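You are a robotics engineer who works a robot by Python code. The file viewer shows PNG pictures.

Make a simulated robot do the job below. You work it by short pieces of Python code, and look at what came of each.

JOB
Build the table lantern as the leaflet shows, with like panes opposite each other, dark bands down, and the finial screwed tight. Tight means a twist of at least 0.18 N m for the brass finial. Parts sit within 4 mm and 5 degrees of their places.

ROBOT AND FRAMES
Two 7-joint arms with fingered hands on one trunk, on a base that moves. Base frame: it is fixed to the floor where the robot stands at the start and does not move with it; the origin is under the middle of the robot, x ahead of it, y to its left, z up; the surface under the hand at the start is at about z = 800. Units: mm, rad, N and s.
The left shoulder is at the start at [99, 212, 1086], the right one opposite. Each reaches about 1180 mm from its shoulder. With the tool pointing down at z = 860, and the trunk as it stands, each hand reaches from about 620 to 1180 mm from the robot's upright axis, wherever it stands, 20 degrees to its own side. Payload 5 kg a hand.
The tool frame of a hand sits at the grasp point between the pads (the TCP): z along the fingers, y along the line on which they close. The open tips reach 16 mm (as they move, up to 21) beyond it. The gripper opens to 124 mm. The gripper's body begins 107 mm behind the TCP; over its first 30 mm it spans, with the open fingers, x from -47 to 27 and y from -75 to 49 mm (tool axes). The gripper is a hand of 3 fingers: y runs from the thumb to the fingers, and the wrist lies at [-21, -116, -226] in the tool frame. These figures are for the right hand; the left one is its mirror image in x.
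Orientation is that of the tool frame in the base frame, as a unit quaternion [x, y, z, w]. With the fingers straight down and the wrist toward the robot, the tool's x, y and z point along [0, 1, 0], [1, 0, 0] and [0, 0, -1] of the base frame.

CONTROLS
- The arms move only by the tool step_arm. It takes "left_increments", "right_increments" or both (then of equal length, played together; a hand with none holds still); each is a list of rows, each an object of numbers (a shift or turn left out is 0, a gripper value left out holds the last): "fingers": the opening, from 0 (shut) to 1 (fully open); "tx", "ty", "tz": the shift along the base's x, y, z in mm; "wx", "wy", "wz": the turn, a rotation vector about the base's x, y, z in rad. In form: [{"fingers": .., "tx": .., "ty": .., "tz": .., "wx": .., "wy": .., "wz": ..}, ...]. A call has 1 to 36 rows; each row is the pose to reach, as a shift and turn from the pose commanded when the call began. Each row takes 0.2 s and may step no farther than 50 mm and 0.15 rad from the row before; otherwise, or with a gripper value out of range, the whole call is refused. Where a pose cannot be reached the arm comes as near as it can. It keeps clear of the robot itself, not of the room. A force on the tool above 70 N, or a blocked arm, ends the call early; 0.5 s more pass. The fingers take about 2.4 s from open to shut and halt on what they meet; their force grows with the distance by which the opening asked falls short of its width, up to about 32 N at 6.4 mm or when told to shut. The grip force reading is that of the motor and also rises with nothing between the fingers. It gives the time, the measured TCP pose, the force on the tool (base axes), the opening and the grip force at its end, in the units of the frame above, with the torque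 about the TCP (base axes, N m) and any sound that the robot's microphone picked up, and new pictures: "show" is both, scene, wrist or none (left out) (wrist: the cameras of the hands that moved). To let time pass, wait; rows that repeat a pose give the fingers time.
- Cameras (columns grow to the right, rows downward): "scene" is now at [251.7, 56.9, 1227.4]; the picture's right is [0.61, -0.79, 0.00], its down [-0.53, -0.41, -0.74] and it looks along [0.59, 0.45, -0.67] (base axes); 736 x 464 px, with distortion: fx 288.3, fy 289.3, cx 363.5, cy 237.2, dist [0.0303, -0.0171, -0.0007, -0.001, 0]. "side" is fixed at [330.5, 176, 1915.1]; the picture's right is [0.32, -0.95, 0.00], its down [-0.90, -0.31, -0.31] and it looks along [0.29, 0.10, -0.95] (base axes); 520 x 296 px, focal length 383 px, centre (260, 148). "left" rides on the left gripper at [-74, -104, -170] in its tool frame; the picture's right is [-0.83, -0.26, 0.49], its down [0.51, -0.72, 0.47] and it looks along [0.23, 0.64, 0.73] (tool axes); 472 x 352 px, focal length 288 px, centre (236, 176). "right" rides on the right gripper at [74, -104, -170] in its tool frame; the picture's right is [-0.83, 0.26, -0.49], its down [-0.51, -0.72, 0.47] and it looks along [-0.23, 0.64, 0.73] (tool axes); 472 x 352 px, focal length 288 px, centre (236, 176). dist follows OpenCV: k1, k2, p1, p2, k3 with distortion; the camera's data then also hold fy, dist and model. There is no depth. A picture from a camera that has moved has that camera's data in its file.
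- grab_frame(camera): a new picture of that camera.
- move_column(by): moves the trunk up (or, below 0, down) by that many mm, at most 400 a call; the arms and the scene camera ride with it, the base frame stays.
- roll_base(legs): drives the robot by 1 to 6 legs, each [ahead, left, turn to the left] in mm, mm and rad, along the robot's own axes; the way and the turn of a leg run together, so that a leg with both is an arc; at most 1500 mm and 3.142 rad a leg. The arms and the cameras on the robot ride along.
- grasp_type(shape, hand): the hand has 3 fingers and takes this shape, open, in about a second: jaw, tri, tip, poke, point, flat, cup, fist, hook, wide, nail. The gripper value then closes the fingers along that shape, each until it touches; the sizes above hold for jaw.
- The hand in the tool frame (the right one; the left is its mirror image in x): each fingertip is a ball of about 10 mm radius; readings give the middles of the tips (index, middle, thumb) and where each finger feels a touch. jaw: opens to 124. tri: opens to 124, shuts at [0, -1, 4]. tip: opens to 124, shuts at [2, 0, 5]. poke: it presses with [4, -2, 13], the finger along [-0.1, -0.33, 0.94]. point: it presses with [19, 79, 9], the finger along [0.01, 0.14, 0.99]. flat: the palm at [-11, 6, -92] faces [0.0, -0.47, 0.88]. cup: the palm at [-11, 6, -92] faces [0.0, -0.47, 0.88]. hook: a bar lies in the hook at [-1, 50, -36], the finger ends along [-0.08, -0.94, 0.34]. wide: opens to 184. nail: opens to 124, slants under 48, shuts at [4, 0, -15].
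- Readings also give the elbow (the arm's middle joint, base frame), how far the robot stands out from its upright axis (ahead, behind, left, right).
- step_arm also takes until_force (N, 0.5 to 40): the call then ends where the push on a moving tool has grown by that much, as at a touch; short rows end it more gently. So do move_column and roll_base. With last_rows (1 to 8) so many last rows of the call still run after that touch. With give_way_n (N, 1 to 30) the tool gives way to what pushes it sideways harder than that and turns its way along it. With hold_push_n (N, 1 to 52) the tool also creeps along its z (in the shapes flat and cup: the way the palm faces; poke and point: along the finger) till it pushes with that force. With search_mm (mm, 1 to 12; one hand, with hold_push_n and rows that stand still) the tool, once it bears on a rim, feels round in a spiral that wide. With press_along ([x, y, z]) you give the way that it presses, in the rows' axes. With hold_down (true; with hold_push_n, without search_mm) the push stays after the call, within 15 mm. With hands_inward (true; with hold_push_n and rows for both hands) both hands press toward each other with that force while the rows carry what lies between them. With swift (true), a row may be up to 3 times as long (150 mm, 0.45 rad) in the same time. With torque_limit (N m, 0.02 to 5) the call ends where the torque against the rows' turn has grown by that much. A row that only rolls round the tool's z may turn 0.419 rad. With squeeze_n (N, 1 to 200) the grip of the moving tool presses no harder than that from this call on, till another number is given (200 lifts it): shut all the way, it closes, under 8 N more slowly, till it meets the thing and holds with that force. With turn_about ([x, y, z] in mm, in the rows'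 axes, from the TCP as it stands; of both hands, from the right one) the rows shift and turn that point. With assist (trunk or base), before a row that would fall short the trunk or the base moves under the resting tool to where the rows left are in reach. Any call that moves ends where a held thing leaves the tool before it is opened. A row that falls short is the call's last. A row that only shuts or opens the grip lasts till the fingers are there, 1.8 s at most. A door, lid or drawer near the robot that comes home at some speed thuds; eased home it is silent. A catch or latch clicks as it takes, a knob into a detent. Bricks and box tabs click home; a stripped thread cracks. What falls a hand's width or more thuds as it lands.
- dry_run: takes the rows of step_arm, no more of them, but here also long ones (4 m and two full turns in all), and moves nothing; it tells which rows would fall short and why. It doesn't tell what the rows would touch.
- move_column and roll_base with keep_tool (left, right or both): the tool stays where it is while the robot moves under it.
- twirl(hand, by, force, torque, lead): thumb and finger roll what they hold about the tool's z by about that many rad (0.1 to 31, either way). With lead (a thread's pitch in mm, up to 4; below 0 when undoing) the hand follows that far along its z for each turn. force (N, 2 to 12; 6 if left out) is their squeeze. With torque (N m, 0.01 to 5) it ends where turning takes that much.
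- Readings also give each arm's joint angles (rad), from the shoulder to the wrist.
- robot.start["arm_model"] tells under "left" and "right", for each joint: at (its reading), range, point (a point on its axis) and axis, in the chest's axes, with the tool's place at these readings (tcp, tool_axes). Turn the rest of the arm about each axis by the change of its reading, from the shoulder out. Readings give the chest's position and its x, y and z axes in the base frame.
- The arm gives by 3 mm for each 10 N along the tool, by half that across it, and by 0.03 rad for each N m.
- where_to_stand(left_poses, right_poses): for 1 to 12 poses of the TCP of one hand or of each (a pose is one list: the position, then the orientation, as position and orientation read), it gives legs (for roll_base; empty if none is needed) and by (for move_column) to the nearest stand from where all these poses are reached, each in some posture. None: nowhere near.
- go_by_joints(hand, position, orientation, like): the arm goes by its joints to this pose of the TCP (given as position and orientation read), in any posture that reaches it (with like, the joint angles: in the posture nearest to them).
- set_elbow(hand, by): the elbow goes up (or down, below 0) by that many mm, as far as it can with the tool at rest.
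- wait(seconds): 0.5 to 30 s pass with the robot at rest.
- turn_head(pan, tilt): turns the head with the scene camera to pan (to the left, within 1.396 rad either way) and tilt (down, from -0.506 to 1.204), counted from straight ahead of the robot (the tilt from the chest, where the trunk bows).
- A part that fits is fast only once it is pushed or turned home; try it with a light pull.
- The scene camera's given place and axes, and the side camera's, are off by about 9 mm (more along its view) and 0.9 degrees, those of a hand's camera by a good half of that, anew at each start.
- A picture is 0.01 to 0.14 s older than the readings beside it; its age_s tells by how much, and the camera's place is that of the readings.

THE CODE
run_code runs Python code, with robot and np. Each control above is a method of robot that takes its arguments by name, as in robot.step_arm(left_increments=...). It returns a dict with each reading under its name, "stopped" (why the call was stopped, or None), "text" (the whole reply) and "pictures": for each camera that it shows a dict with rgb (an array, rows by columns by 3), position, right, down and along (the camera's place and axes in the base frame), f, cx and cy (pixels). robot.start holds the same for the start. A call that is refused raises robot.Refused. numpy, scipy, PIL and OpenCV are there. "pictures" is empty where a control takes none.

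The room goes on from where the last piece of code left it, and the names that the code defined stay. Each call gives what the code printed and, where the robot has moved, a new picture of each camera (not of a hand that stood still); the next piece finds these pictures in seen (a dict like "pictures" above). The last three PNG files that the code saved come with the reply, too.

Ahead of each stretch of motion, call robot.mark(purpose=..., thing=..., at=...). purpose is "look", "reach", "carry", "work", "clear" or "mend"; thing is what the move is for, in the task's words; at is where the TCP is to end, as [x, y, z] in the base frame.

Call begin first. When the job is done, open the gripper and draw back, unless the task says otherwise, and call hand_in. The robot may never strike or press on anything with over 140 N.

Request:
begin()

```text
The code runs in /workdir/runs/start0.
t: 0.0
left_position: [507.5, 549.3, 1052.7]
left_orientation: [0.707, 0.707, -0.001, 0.0]
left_ft_force: [-0.7, -0.7, 0.4]
left_ft_torque: [-0.01, 0.02, -0.01]
left_opening: 123.4
left_grasp_force: 0.0
left_shape: jaw
left_fingertips: [[-9.1, 71.1, 4.2], [16.4, 71.5, 5.6], [0.3, -72.7, 2.4]]
left_joint angles: [0.536, 1.23, 0.876, 2.152, 1.417, -1.792, 0.316]
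left_elbow: [109.4, 672.5, 950.9]
right_position: [774.9, 66.1, 1041.8]
right_orientation: [0.707, 0.707, 0.0, 0.001]
right_ft_force: [0.0, 0.1, -0.8]
right_ft_torque: [0.02, -0.02, 0.01]
right_opening: 123.8
right_grasp_force: 0.1
right_shape: jaw
right_fingertips: [[9.4, 70.7, 4.4], [-15.4, 72.4, 4.7], [0.7, -71.7, 2.0]]
right_joint angles: [1.95, 0.215, -0.848, 1.759, 0.693, -2.011, 0.997]
right_elbow: [564.4, -286.8, 990.8]
trunk travel left (down, up): [-275.0, 288.0]
robot x, y, heading: [1.3, -1.2, 0.004]
stands out: [871.0, 297.0, 754.0, 370.0]
chest position: [82.6, 0.3, 1097.4]
chest axes: [[0.8074, 0.0, -0.59], [0.0, 1.0, 0.0], [0.59, 0.0, 0.8074]]
head pan, tilt: [0.656, 0.73]
at 0 s; pictures: scene, right, left, side
```

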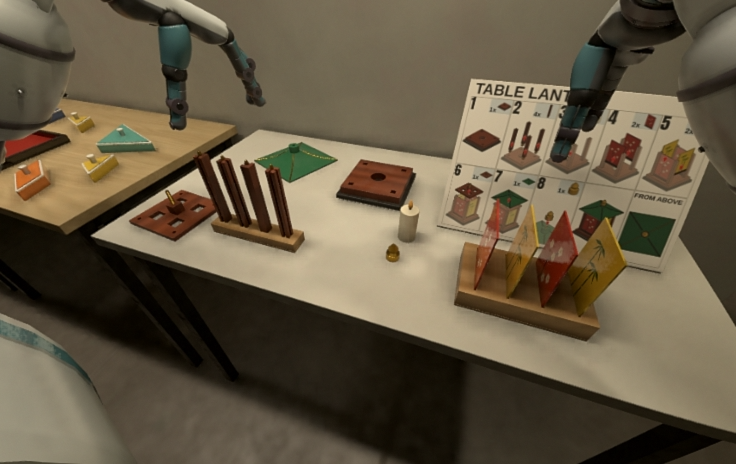

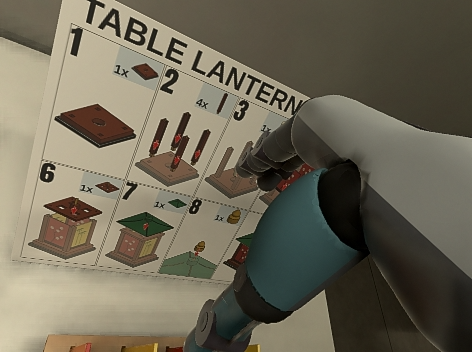

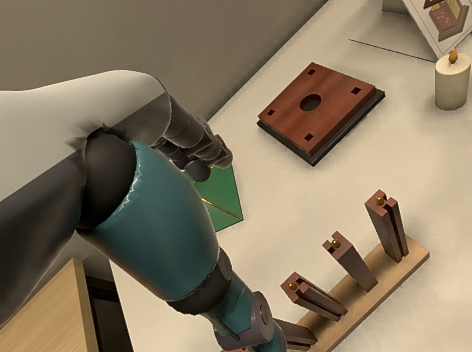

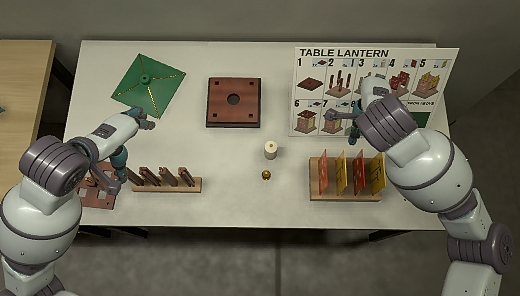

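```python
from PIL import Image
import cv2, json
S=robot.start
print(S.keys())
for k,p in S['pictures'].items():
    print(k,{a:(b if a!='rgb' else b.shape) for a,b in p.items()})
def crop(p,box,s,name):
    im=Image.fromarray(p['rgb'] if isinstance(p,dict) else p).crop(box)
    im=im.resize((int(im.width*s),int(im.height*s)),Image.BICUBIC); im.save(name)
P=S['pictures']
crop(P['scene'],(430,60,736,350),4,'a.png')
crop(P['scene'],(110,120,440,290),4,'b.png')
crop(P['right'],(0,0,330,300),4,'c.png')
print(S['arm_model'])
```

```text
dict_keys(['stopped', 'text', 't', 'left_position', 'left_orientation', 'left_ft_force', 'left_ft_torque', 'left_opening', 'left_grasp_force', 'left_shape', 'left_fingertips', 'left_joint angles', 'left_elbow', 'right_position', 'right_orientation', 'right_ft_force', 'right_ft_torque', 'right_opening', 'right_grasp_force', 'right_shape', 'right_fingertips', 'right_joint angles', 'right_elbow', 'trunk travel left (down, up)', 'robot x, y, heading', 'stands out', 'chest position', 'chest axes', 'head pan, tilt', 'pictures', 'arm_model'])
scene {'position': array([ 251.7,   56.9, 1227.4]), 'right': array([ 0.6099, -0.7925,  0.    ]), 'down': array([-0.5287, -0.4069, -0.745 ]), 'along': array([ 0.5904,  0.4543, -0.6671]), 'f': 288.3, 'cx': 363.5, 'cy': 237.2, 'fy': 289.3, 'dist': array([ 0.0303, -0.0171, -0.0007, -0.001 ,  0.    ]), 'model': 'radial', 'age_s': 0.043, 'rgb': (464, 736, 3)}
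right {'position': array([ 670.1,  143.1, 1212.2]), 'right': array([ 0.261 , -0.8306,  0.492 ]), 'down': array([-0.7211, -0.5066, -0.4727]), 'along': array([ 0.6418, -0.2314, -0.7311]), 'f': 288.1, 'cx': 236.0, 'cy': 176.0, 'age_s': 0.047, 'rgb': (352, 472, 3)}
left {'position': array([ 401.9,  476.6, 1223.4]), 'right': array([-0.2608, -0.83  , -0.493 ]), 'down': array([-0.7218,  0.5068, -0.4714]), 'along': array([ 0.641 ,  0.2329, -0.7312]), 'f': 288.1, 'cx': 236.0, 'cy': 176.0, 'age_s': 0.048, 'rgb': (352, 472, 3)}
side {'position': array([ 330.5,  176. , 1915.1]), 'right': array([ 0.3235, -0.9462,  0.    ]), 'down': array([-0.8997, -0.3076, -0.3097]), 'along': array([ 0.293 ,  0.1002, -0.9508]), 'f': 382.8, 'cx': 260.0, 'cy': 148.0, 'age_s': 0.036, 'rgb': (296, 520, 3)}
{'left': {'at': [0.53512, 1.23133, 0.87633, 2.15112, 1.41686, -1.79245, 0.3159], 'range': [[-1.15192, 2.96706], [-0.40143, 2.56563], [-2.56563, 2.56563], [0.03491, 2.51327], [-2.86234, 2.86234], [-2.00713, 2.00713], [-3.00197, 3.00197]], 'point': [[20.0, 127.9, 0.0], [20.0, 211.7, 0.0], [44.4, 347.1, -41.1], [107.8, 672.0, -103.0], [124.7, 662.5, 41.6], [142.1, 571.5, 327.2], [194.8, 571.5, 311.3]], 'axis': [[0.0, -1.0, 0.0], [0.8602, 0.0, 0.51], [-0.1699, -0.9429, 0.2865], [0.9687, -0.2132, -0.1272], [-0.0582, 0.303, -0.9512], [-0.0899, -0.9505, -0.2973], [-0.9571, -0.0001, 0.2897]], 'slides': [False, False, False, False, False, False, False], 'tcp': [368.7, 550.2, 213.4], 'tool_axes': [[-0.0001, 1.0, 0.0], [0.8074, 0.0, 0.59], [0.59, 0.0, -0.8074]]}, 'right': {'at': [1.95023, 0.21415, -0.8484, 1.75859, 0.69202, -2.0101, 0.99641], 'range': [[-1.15192, 2.96706], [-0.40143, 2.56563], [-2.56563, 2.56563], [0.03491, 2.51327], [-2.86234, 2.86234], [-2.00713, 2.00713], [-3.00197, 3.00197]], 'point': [[20.0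, -128.0, 0.0], [20.0, -211.7, 0.0], [150.3, -242.2, 51.9], [450.7, -287.1, 197.3], [444.7, -182.3, 298.5], [365.3, 45.9, 476.9], [417.9, 45.9, 460.9]], 'axis': [[0.0, -1.0, 0.0], [0.3704, 0.0, -0.9289], [0.9077, -0.2125, 0.3619], [-0.4084, -0.6461, 0.6448], [-0.2646, 0.7598, 0.5938], [0.2431, -0.5434, 0.8035], [0.9572, 0.0, -0.2896]], 'slides': [False, False, False, False, False, False, False], 'tcp': [591.8, 67.2, 363.1], 'tool_axes': [[0.0001, 1.0, 0.0001], [0.8073, -0.0001, 0.5901], [0.5901, 0.0001, -0.8073]]}}
at 0 s; pictures: a.png, b.png, c.png
```

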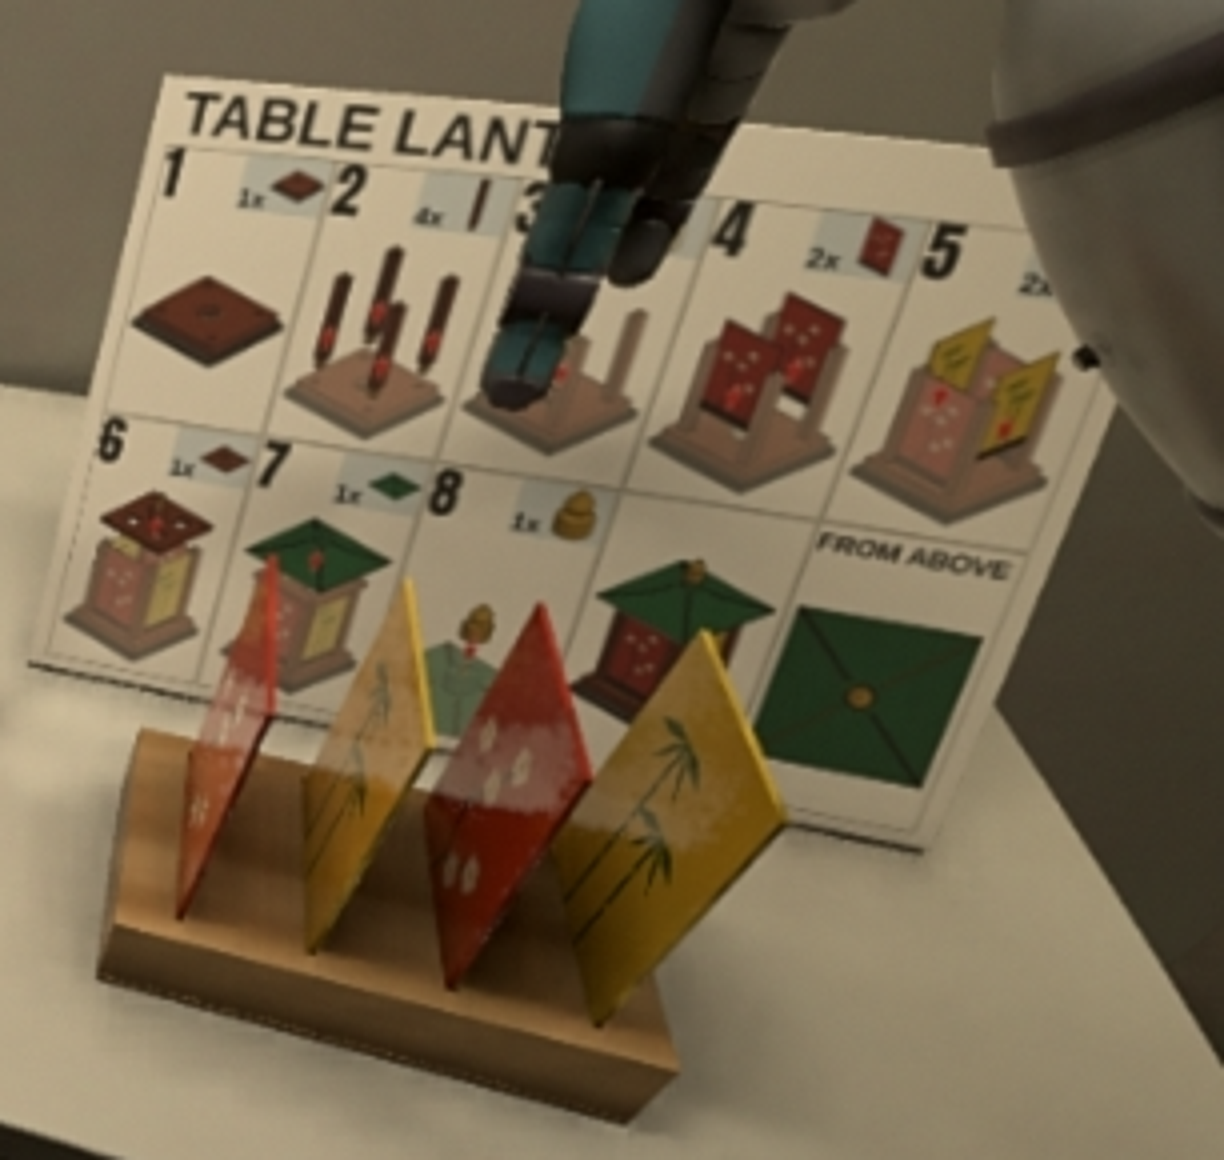

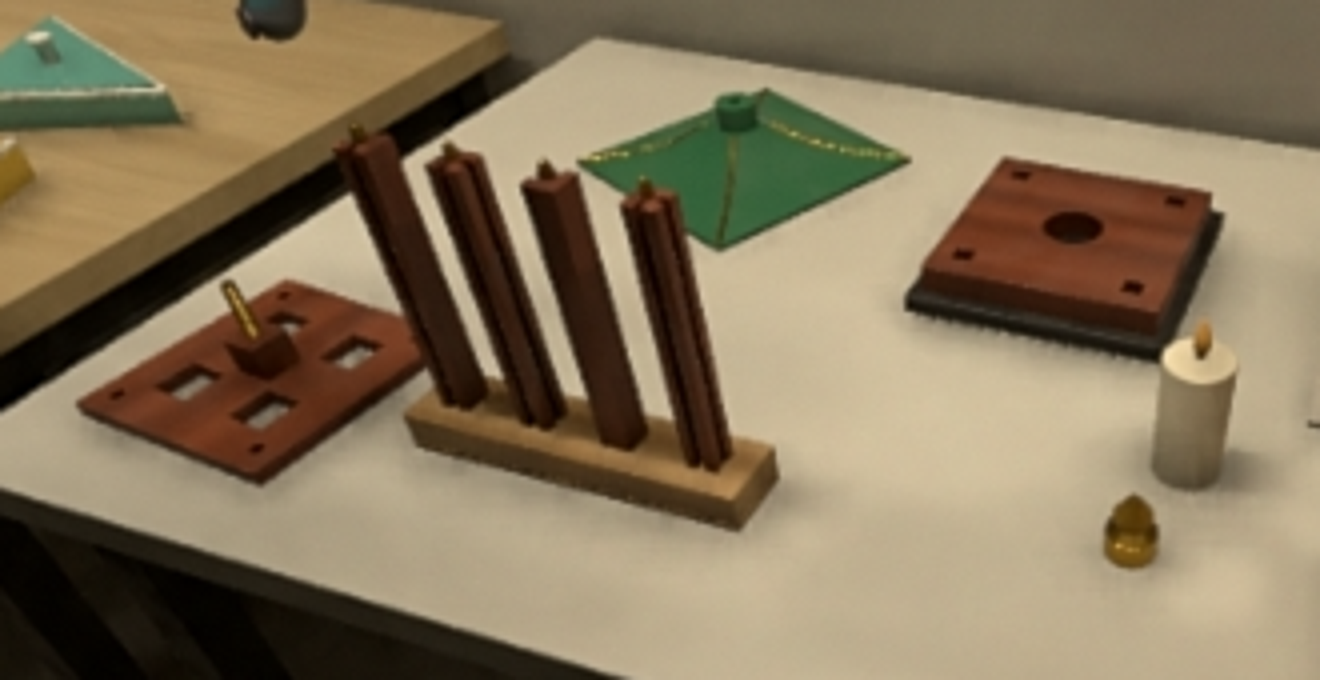

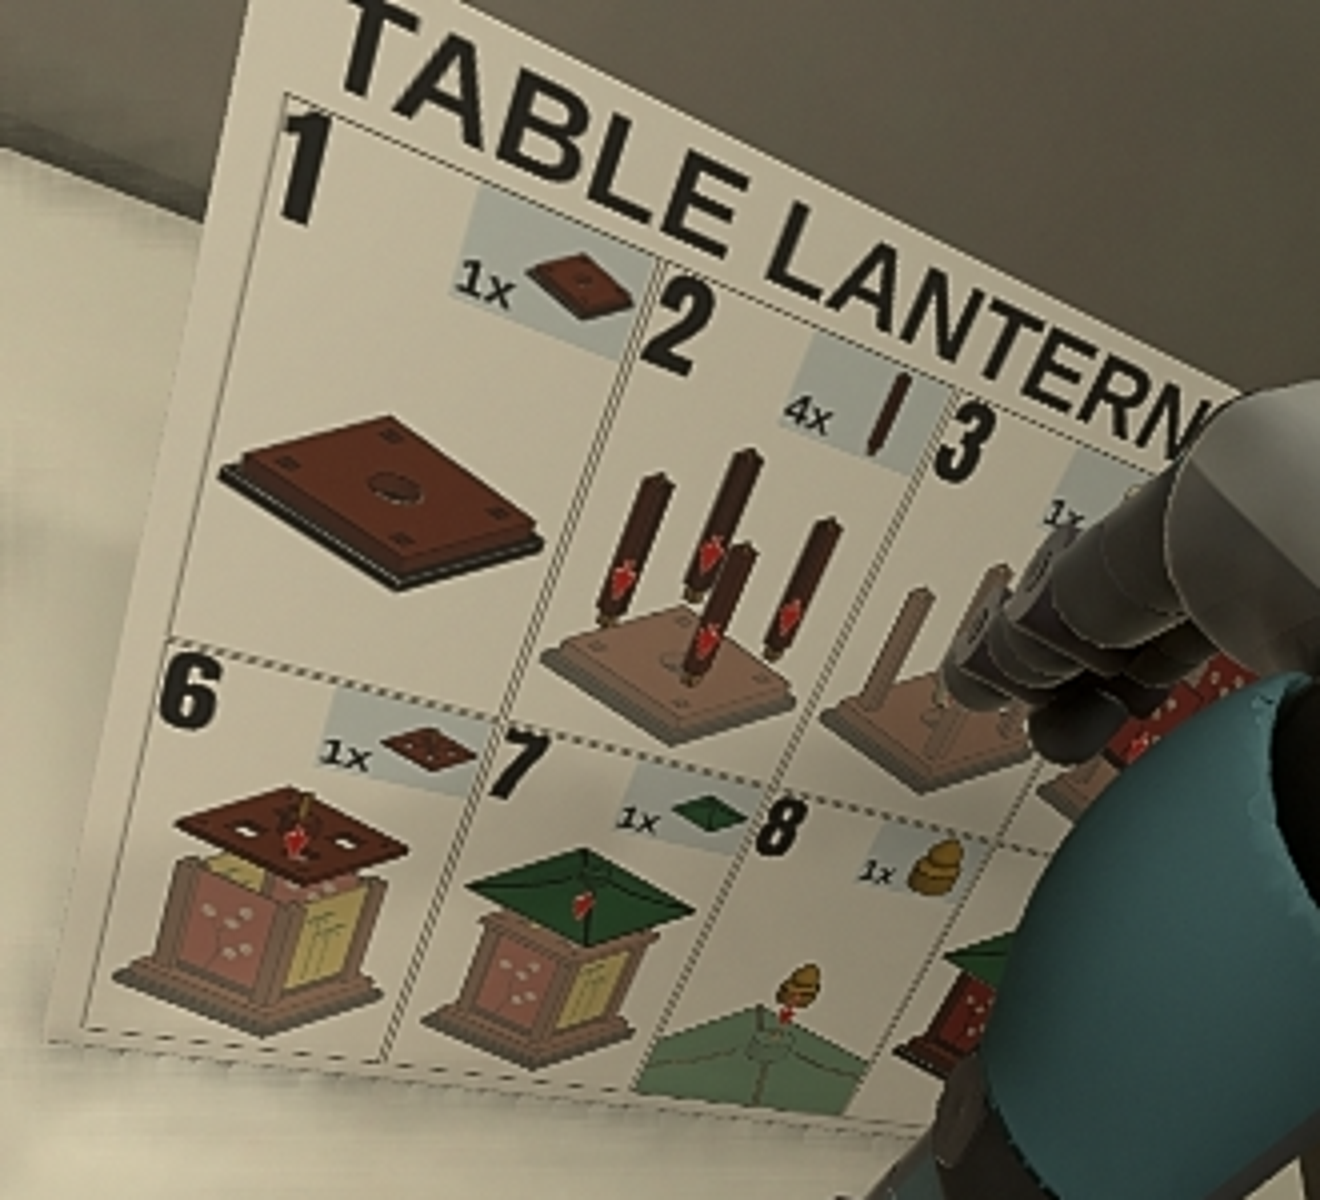

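```python
crop(P['left'],(230,150,472,352),5,'a.png')
crop(P['left'],(230,20,472,190),5,'b.png')
crop(P['side'],(60,30,470,240),3.5,'c.png')
```

```text
at 0 s; pictures: a.png, b.png, c.png
```

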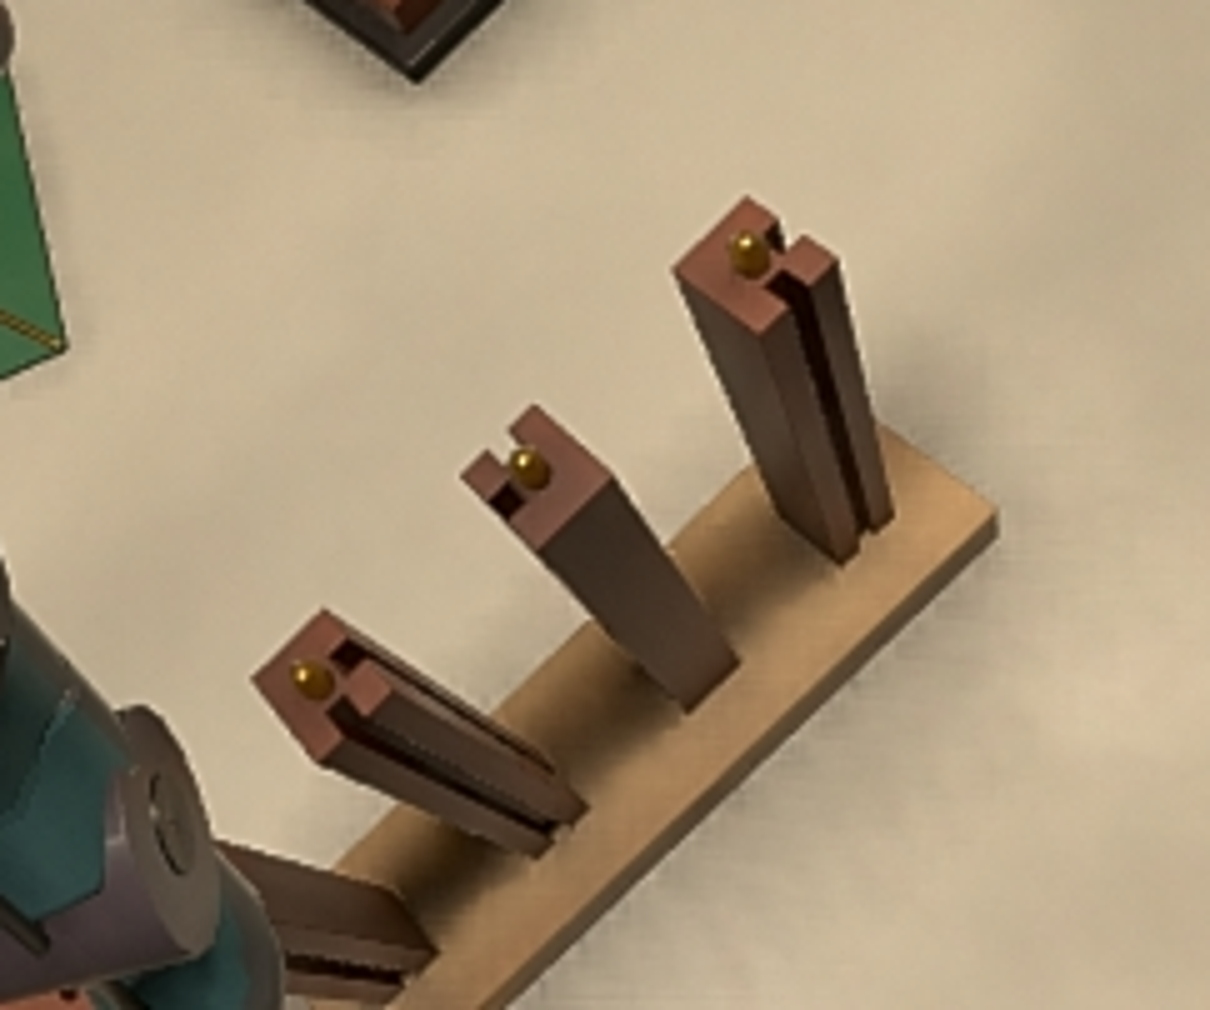

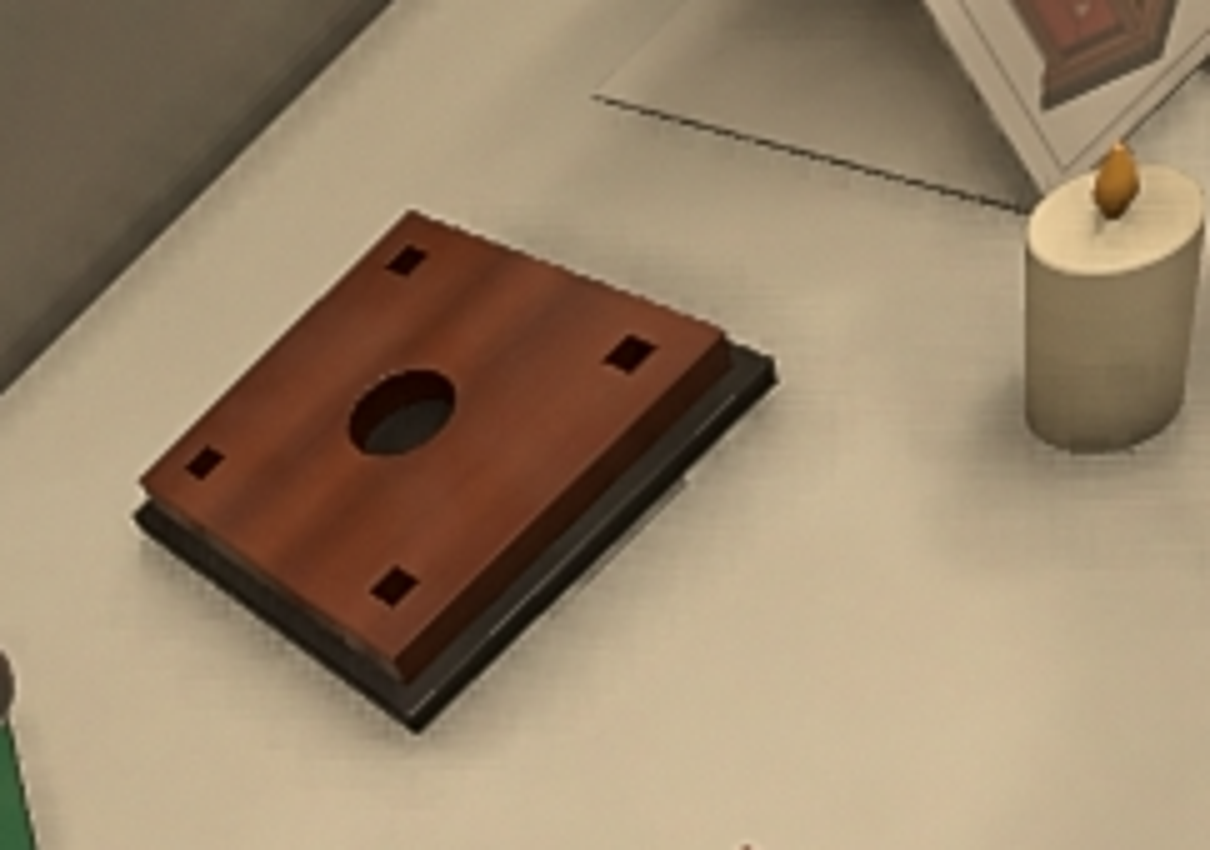

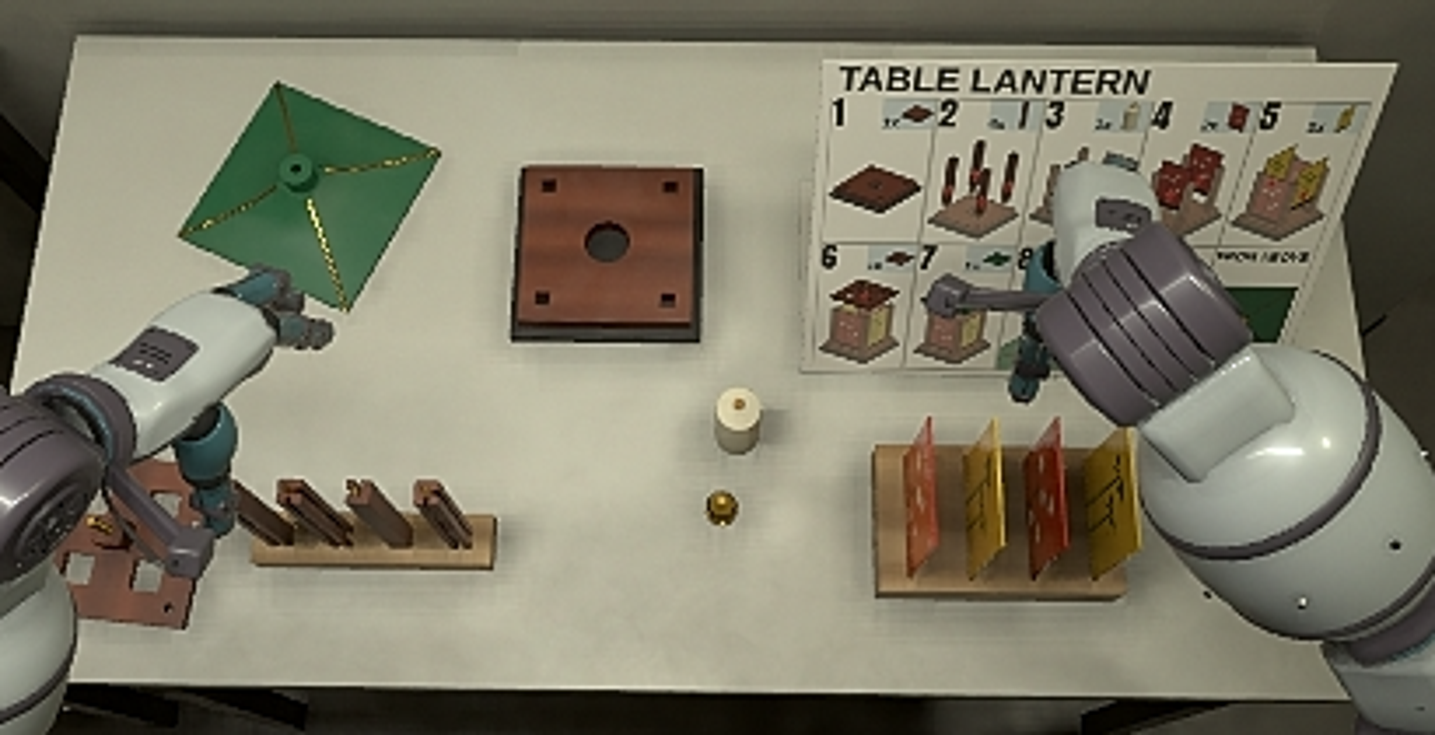

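```python
from scipy.spatial.transform import Rotation as Rot
from scipy.optimize import least_squares
np.set_printoptions(precision=2,suppress=True,linewidth=160)
def camR(p):
    R=np.array([p['right'],p['down'],p['along']],float); u,_,v=np.linalg.svd(R); return u@v
def Kd(p):
    K=np.array([[p['f'],0,p['cx']],[0,p.get('fy',p['f']),p['cy']],[0,0,1.]]); return K,np.array(p.get('dist',np.zeros(5)),float)
def ray(p,uv):
    K,d=Kd(p); n=cv2.undistortPoints(np.array([[uv]],float),K,d)[0,0]
    v=camR(p).T@np.array([n[0],n[1],1]); return np.array(p['position'],float),v/np.linalg.norm(v)
def proj(p,X):
    K,d=Kd(p); X=np.atleast_2d(np.array(X,float)); c=(X-p['position'])@camR(p).T
    uv,_=cv2.projectPoints(c,np.zeros(3),np.zeros(3),K,d); uv=uv[:,0]
    return uv[0] if len(uv)==1 else uv
def onz(p,uv,z):
    o,v=ray(p,uv); return o+v*(z-o[2])/v[2]
def tri(obs):
    A=np.zeros((3,3));b=np.zeros(3)
    for p,uv in obs:
        o,v=ray(p,uv); M=np.eye(3)-np.outer(v,v); A+=M; b+=M@o
    X=np.linalg.solve(A,b); return X,[np.round(proj(p,X)-np.array(uv),1) for p,uv in obs]
def gcrop(p,box,s,name,pts=None,step=10,gamma=1.0):
    rgb=p['rgb'] if isinstance(p,dict) else p
    x0,y0,x1,y1=box
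    a=rgb[y0:y1,x0:x1].astype(np.float32)
    a=255*(a/255)**gamma
    im=cv2.resize(a,None,fx=s,fy=s,interpolation=cv2.INTER_CUBIC).clip(0,255).astype(np.uint8).copy()
    # ticks at integer pixel centres
    for x in range((x0//step+1)*step,x1,step):
        X=int((x-x0+.5)*s); cv2.line(im,(X,0),(X,8),(0,0,255),1); cv2.putText(im,str(x),(X-12,20),0,.4,(0,0,255),1)
    for y in range((y0//step+1)*step,y1,step):
        Y=int((y-y0+.5)*s); cv2.line(im,(0,Y),(8,Y),(0,0,255),1); cv2.putText(im,str(y),(10,Y+4),0,.4,(0,0,255),1)
    if pts is not None:
        for u,v in np.atleast_2d(pts):
            c=(int(round((u-x0+.5)*s)),int(round((v-y0+.5)*s))); cv2.drawMarker(im,c,(0,255,255),0,9,1)
    Image.fromarray(im).save(name)
def avg(cam,n=6):
    ps=[robot.grab_frame(camera=cam) for i in range(n)]
    ps=[(q['pictures'][cam] if 'pictures' in q else q) for q in ps]
    p=dict(ps[-1]); p['rgb']=np.mean([q['rgb'].astype(float) for q in ps],0).round().astype(np.uint8); return p
A0={c:avg(c) for c in ['scene','side','left','right']}
gcrop(A0['scene'],(330,150,430,270),9,'a.png',gamma=.7)
gcrop(A0['side'],(195,70,295,190),9,'b.png',gamma=.7)
gcrop(A0['left'],(250,50,400,175),8,'c.png',gamma=.7)
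```

```text
at 0 s; pictures: a.png, b.png, c.png
```

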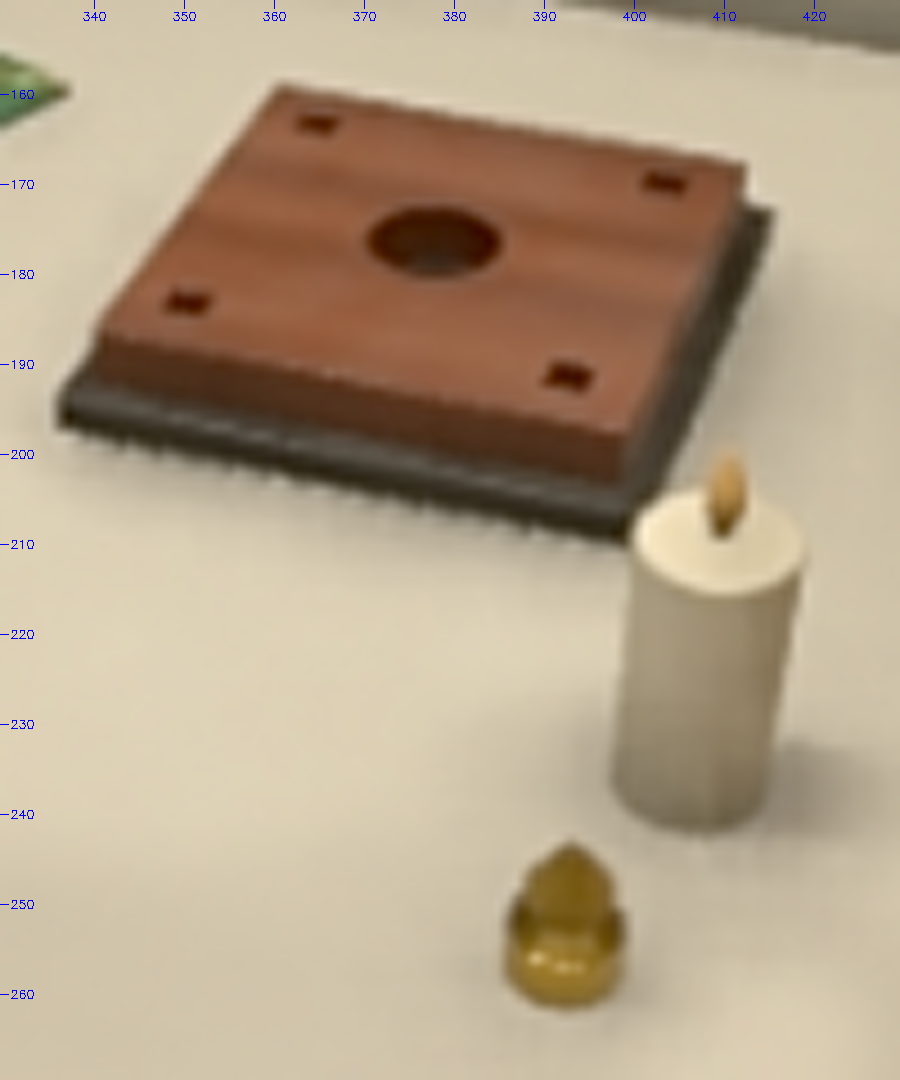

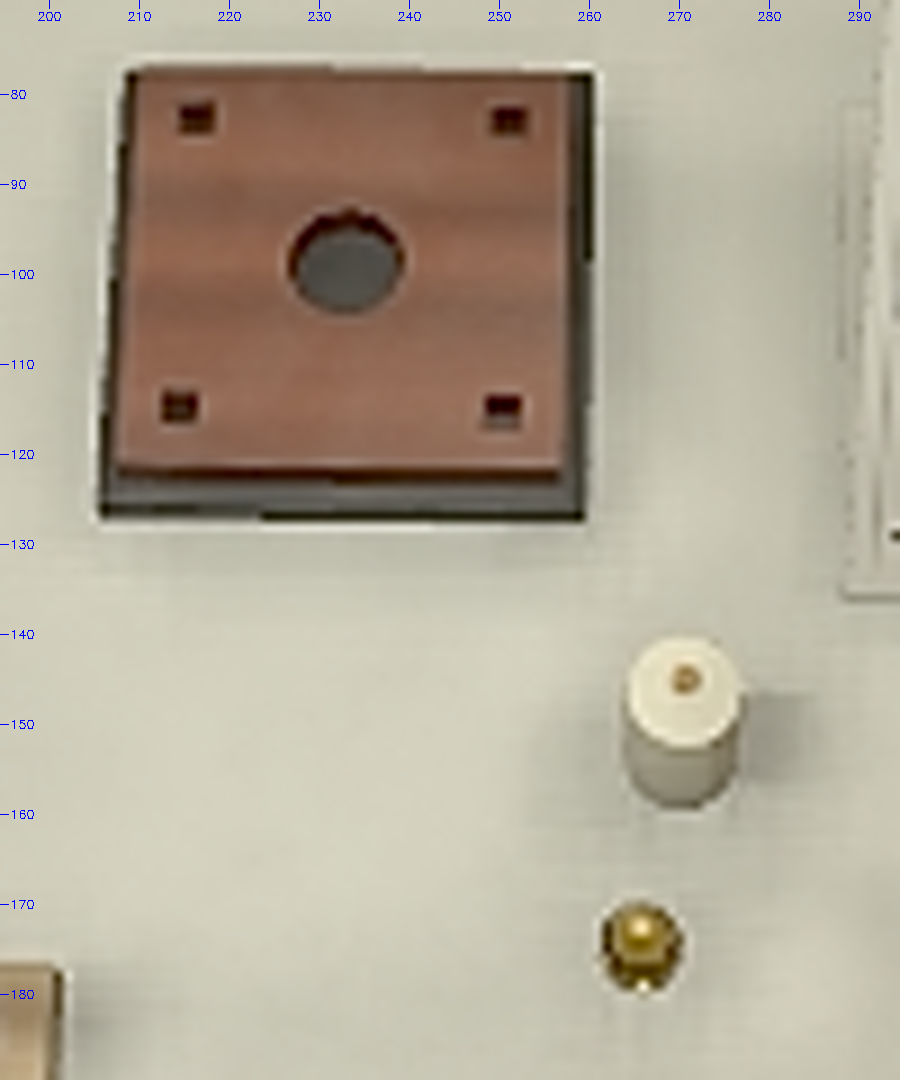

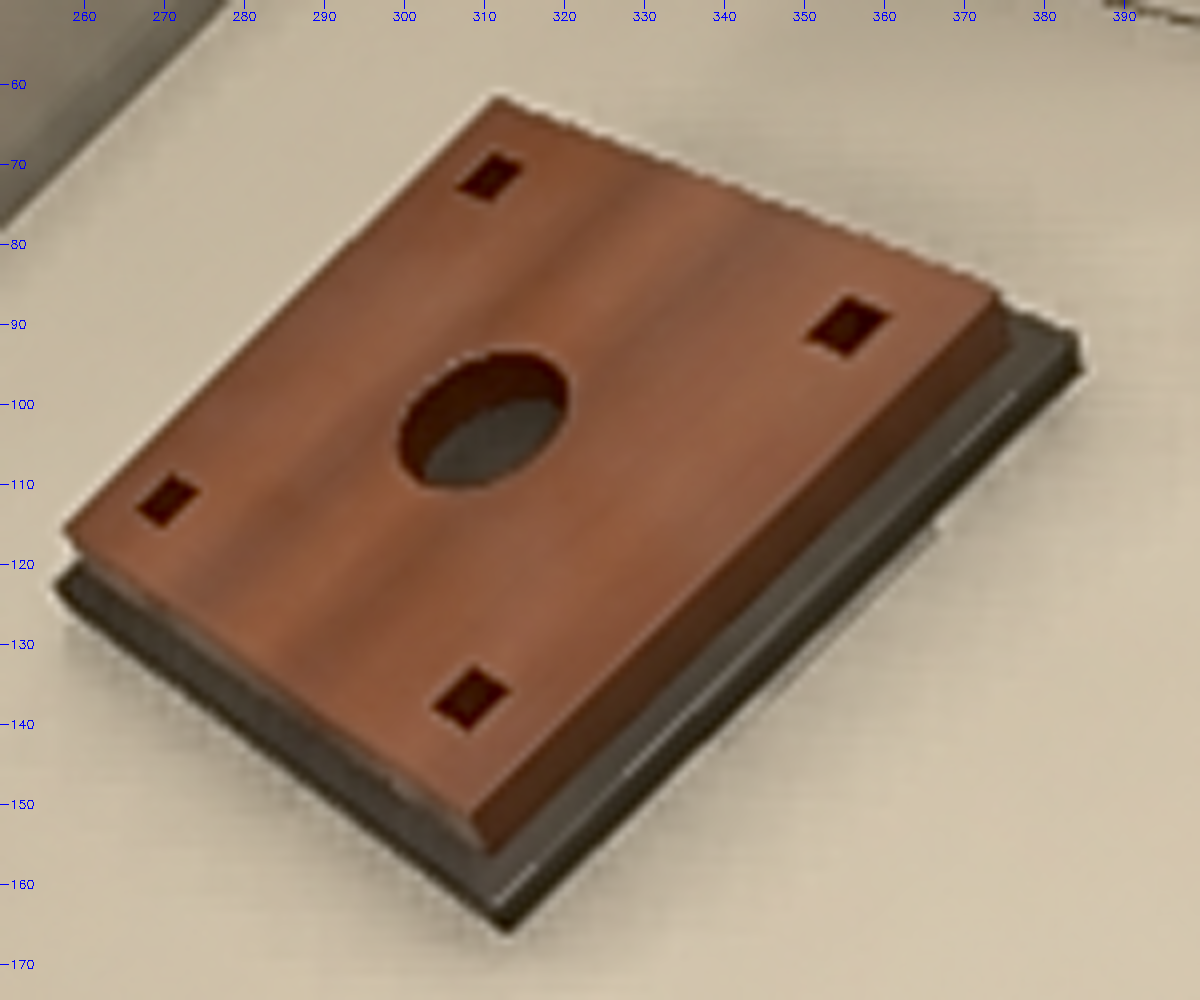

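```python
gcrop(A0['scene'],(120,135,345,260),6,'a.png',gamma=.6)
gcrop(A0['side'],(70,45,215,215),7,'b.png',gamma=.6)
gcrop(A0['left'],(265,180,440,352),7,'c.png',gamma=.6)
```

```text
at 0 s; pictures: a.png, b.png, c.png
```

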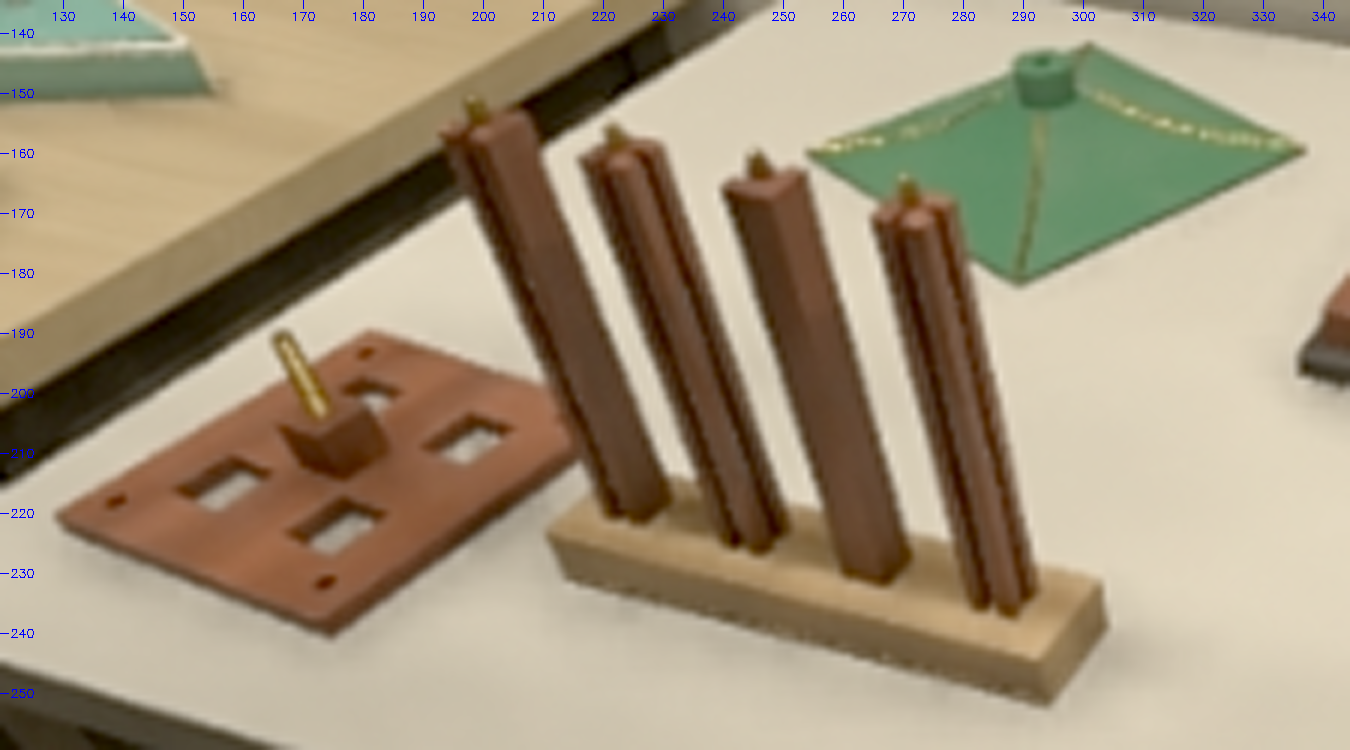

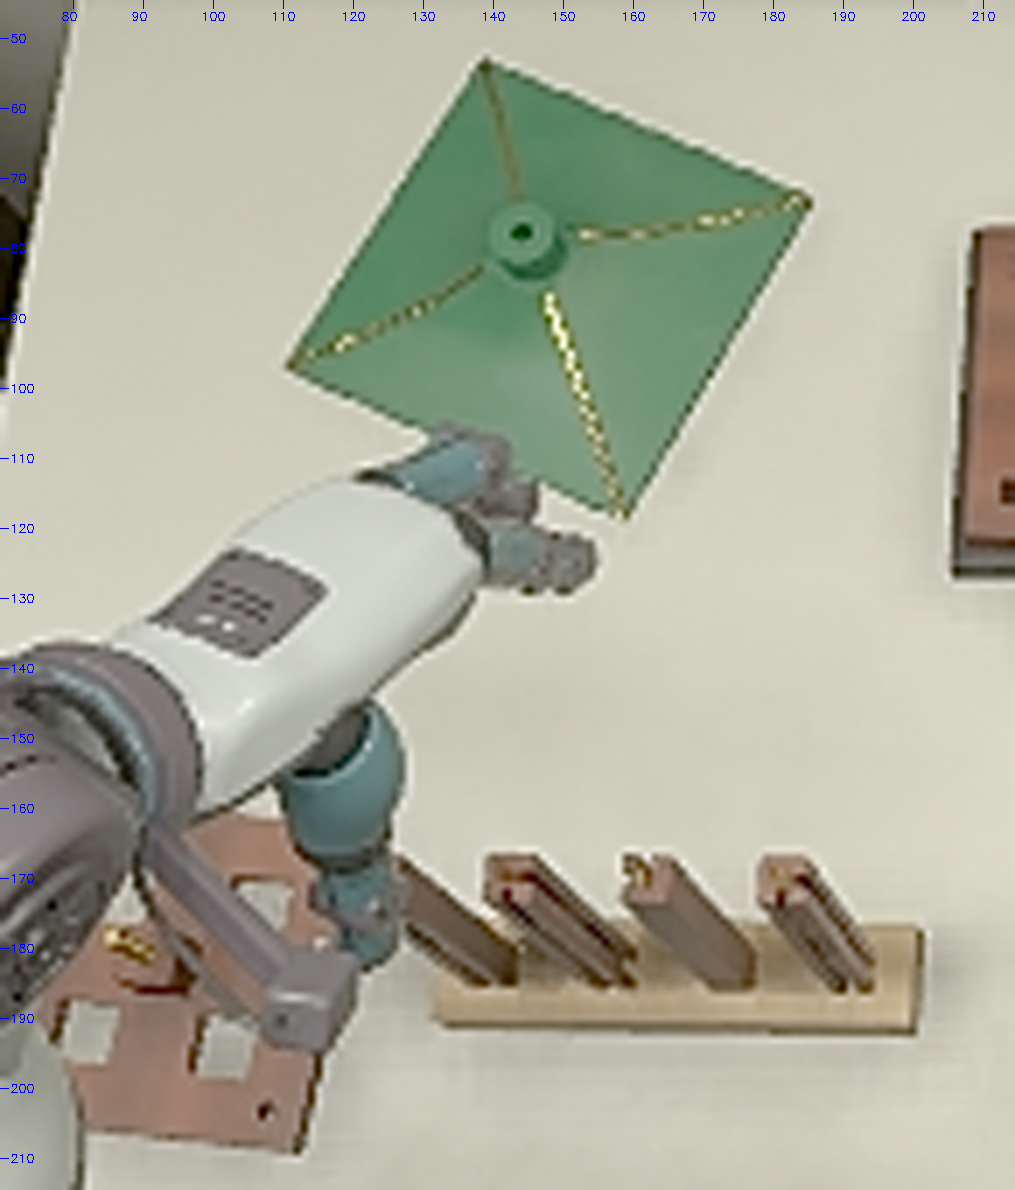

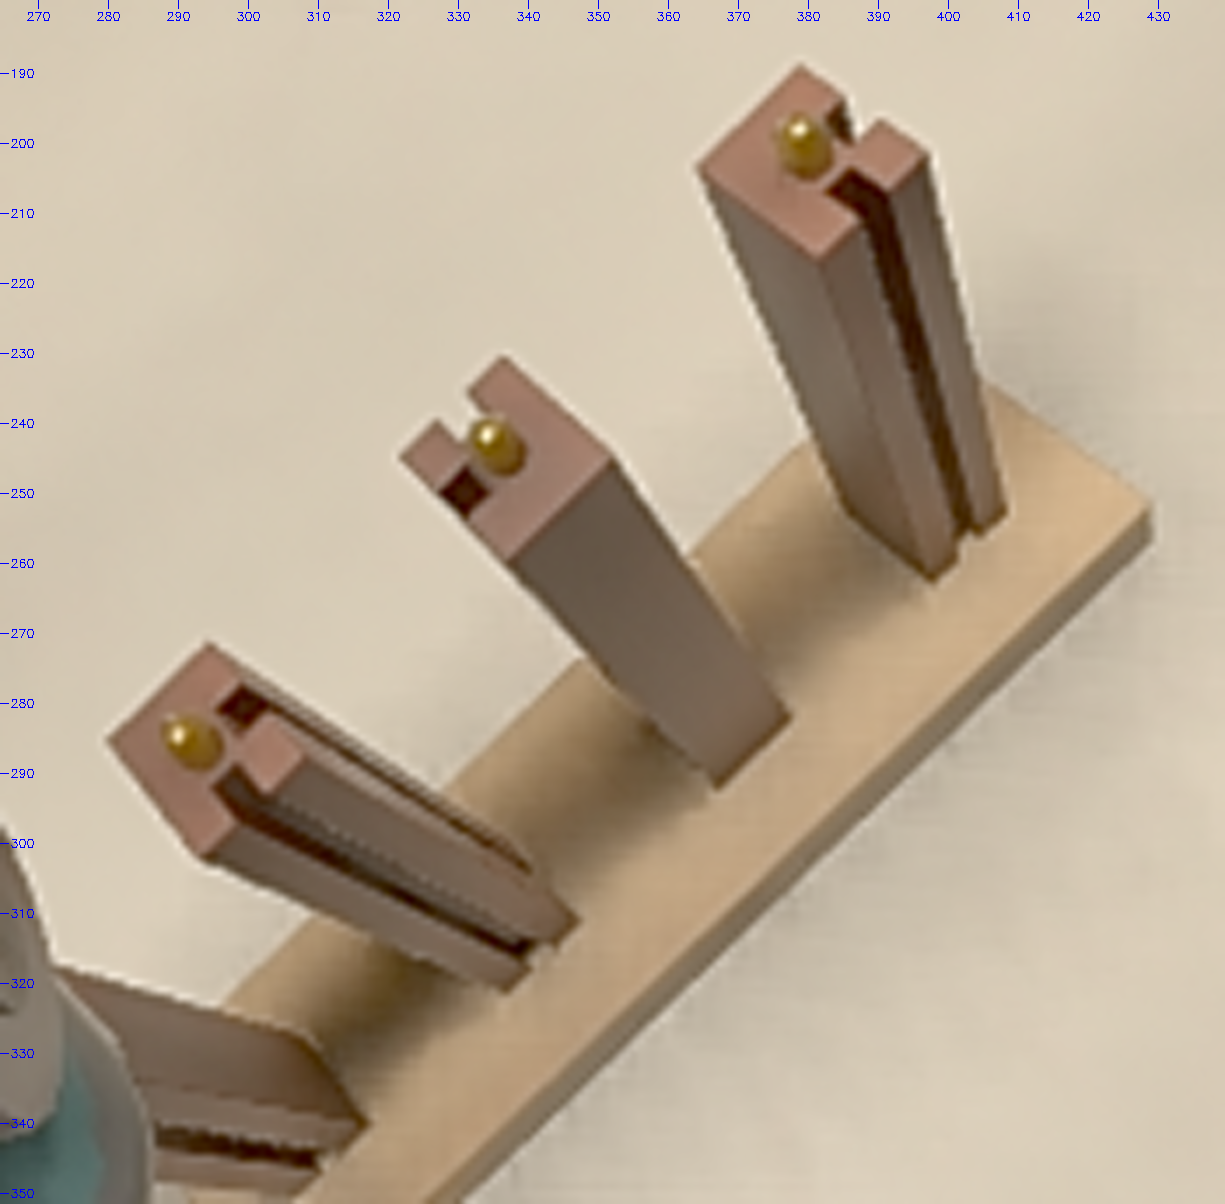

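```python
def cv(x0,y0,s): return lambda X,Y:(X/s+x0-.5,Y/s+y0-.5)
a=cv(330,150,9);b=cv(195,70,9);c=cv(250,50,8);d=cv(120,135,6);e=cv(70,45,7);f=cv(265,180,7)
IM={'sc0':('scene',A0['scene']),'si0':('side',A0['side']),'l0':('left',A0['left']),'r0':('right',A0['right'])}
OBS={
'hFL':{'sc0':a(316,124),'si0':b(197,118),'l0':c(168,500)},
'hFR':{'sc0':a(664,183),'si0':b(509,120),'l0':c(490,177)},
'hNL':{'sc0':a(188,302),'si0':b(180,408),'l0':c(471,699)},
'hNR':{'sc0':a(568,376),'si0':b(502,411),'l0':c(848,326)},
'hC':{'sc0':a(434,242),'si0':b(347,262),'l0':c(484,420)},
'cFL':{'sc0':a(279,85),'l0':c(63,529)},
'cFR':{'sc0':a(747,164),'l0':c(497,95)},
'cNL':{'sc0':a(96,331),'l0':c(470,819)},
'cNR':{'sc0':a(628,434),'l0':c(998,291)},
'candle':{'sc0':a(719,541),'si0':b(685,692),'l0':(230+1116/5-.5,20+220/5-.5)},
'finial':{'sc0':a(572,845),'si0':b(641,925)},
'p2':{'sc0':d(613,126),'l0':f(182,732)},
'p3':{'sc0':d(757,152),'l0':f(489,432)},
'p4':{'sc0':d(906,178),'l0':f(798,128)},
'rkNR':{'sc0':d(1040,662),'l0':f(1150,503),'si0':e(916,1027)},
'rkFR':{'sc0':d(1101,580),'si0':e(922,927)},
'rkNL':{'sc0':d(548,531),'si0':e(432,1020)},
'rfF':{'sc0':d(1089,43),'si0':e(485,58)},
'rfR':{'sc0':d(1307,150),'si0':e(812,203)},
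'rfN':{'sc0':d(1019,285),'si0':e(625,519),'l0':(230+63/5-.5,150+347/5-.5)},
'rfL':{'sc0':d(806,152),'si0':e(287,367)},
'rfH':{'sc0':d(1042,60),'si0':e(521,232)},
'tpNR':{'sc0':d(329,625),'si0':e(298,1151)},
'tphNR':{'sc0':d(325,582),'si0':e(265,1110)},
}
for k,o in OBS.items():
    X,r=tri([(IM[i][1],uv) for i,uv in o.items()]); print(k,X,r)
gcrop(A0['scene'],(435,70,665,345),5,'a.png',gamma=.7)
gcrop(A0['side'],(280,40,470,210),7,'b.png',gamma=.7)
gcrop(A0['right'],(0,0,330,352),4,'c.png',gamma=.7)
```

```text
hFL [813.79 485.64 857.34] [array([0. , 0.5]), array([-0.8, -0.4]), array([ 0.9, -0.9])]
hFR [848.58 385.42 855.8 ] [array([0.2, 0.7]), array([-1. , -0.5]), array([ 1., -1.])]
hNL [713.1  453.05 857.27] [array([-0.3,  0.5]), array([-0.7, -0.9]), array([ 1.8, -0.8])]
hNR [747.27 352.34 855.61] [array([-0. ,  0.8]), array([-1. , -0.9]), array([ 1.9, -1. ])]
hC [780.65 419.05 856.28] [array([-0.1,  0.6]), array([-0.8, -0.6]), array([ 1.2, -0.9])]
cFL [828.58 512.16 855.83] [array([-0.3,  0.4]), array([-0.2, -0.7])]
cFR [873.98 374.05 855.35] [array([-0.3,  0.4]), array([-0.2, -0.6])]
cNL [692.43 468.2  853.04] [array([-0.4,  0.4]), array([-0.2, -0.8])]
cNR [739.07 329.43 852.36] [array([-0.4,  0.5]), array([-0.2, -0.8])]
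candle [662.66 260.96 892.72] [array([0. , 1.2]), array([-1. , -1.4]), array([ 3.3, -1.2])]
finial [590.05 248.34 867.61] [array([ 0.3, -0. ]), array([-0.2,  0.1])]
p2 [474.15 536.98 996.57] [array([ 0.3, -0.1]), array([0.1, 0.6])]
p3 [489.33 491.11 996.72] [array([ 0.1, -0. ]), array([0. , 0.1])]
p4 [504.4  445.38 997.22] [array([-0.1,  0. ]), array([-0. , -0.2])]
rkNR [488.45 411.97 842.86] [array([-0.3,  1.1]), array([4.9, 0.7]), array([-0.9, -2. ])]
rkFR [522.18 417.47 854.27] [array([-0.5,  0.1]), array([ 0.3, -0.2])]
rkNL [425.54 590.6  850.08] [array([-1.8,  0.5]), array([ 0.9, -0.9])]
rfF [843.78 766.54 832.17] [array([ 0.1, -0. ]), array([-0.1,  0. ])]
rfR [823.73 594.3  831.85] [array([-0.2,  0. ]), array([ 0.2, -0.1])]
rfN [656.67 615.56 828.8 ] [array([-0.5, -0.1]), array([-0.1, -0.8]), array([1.5, 0.3])]
rfL [672.9  783.99 831.6 ] [array([-0.3,  0.1]), array([ 0.3, -0.2])]
rfH [749.72 690.91 876.6 ] [array([-0.3,  0. ]), array([ 0.2, -0.1])]
tpNR [360.98 625.98 833.07] [array([-2.1,  0.7]), array([ 0.9, -1.1])]
tphNR [371.   645.01 835.55] [array([-1.7,  0.5]), array([ 0.7, -0.9])]
at 0 s; pictures: a.png, b.png, c.png
```

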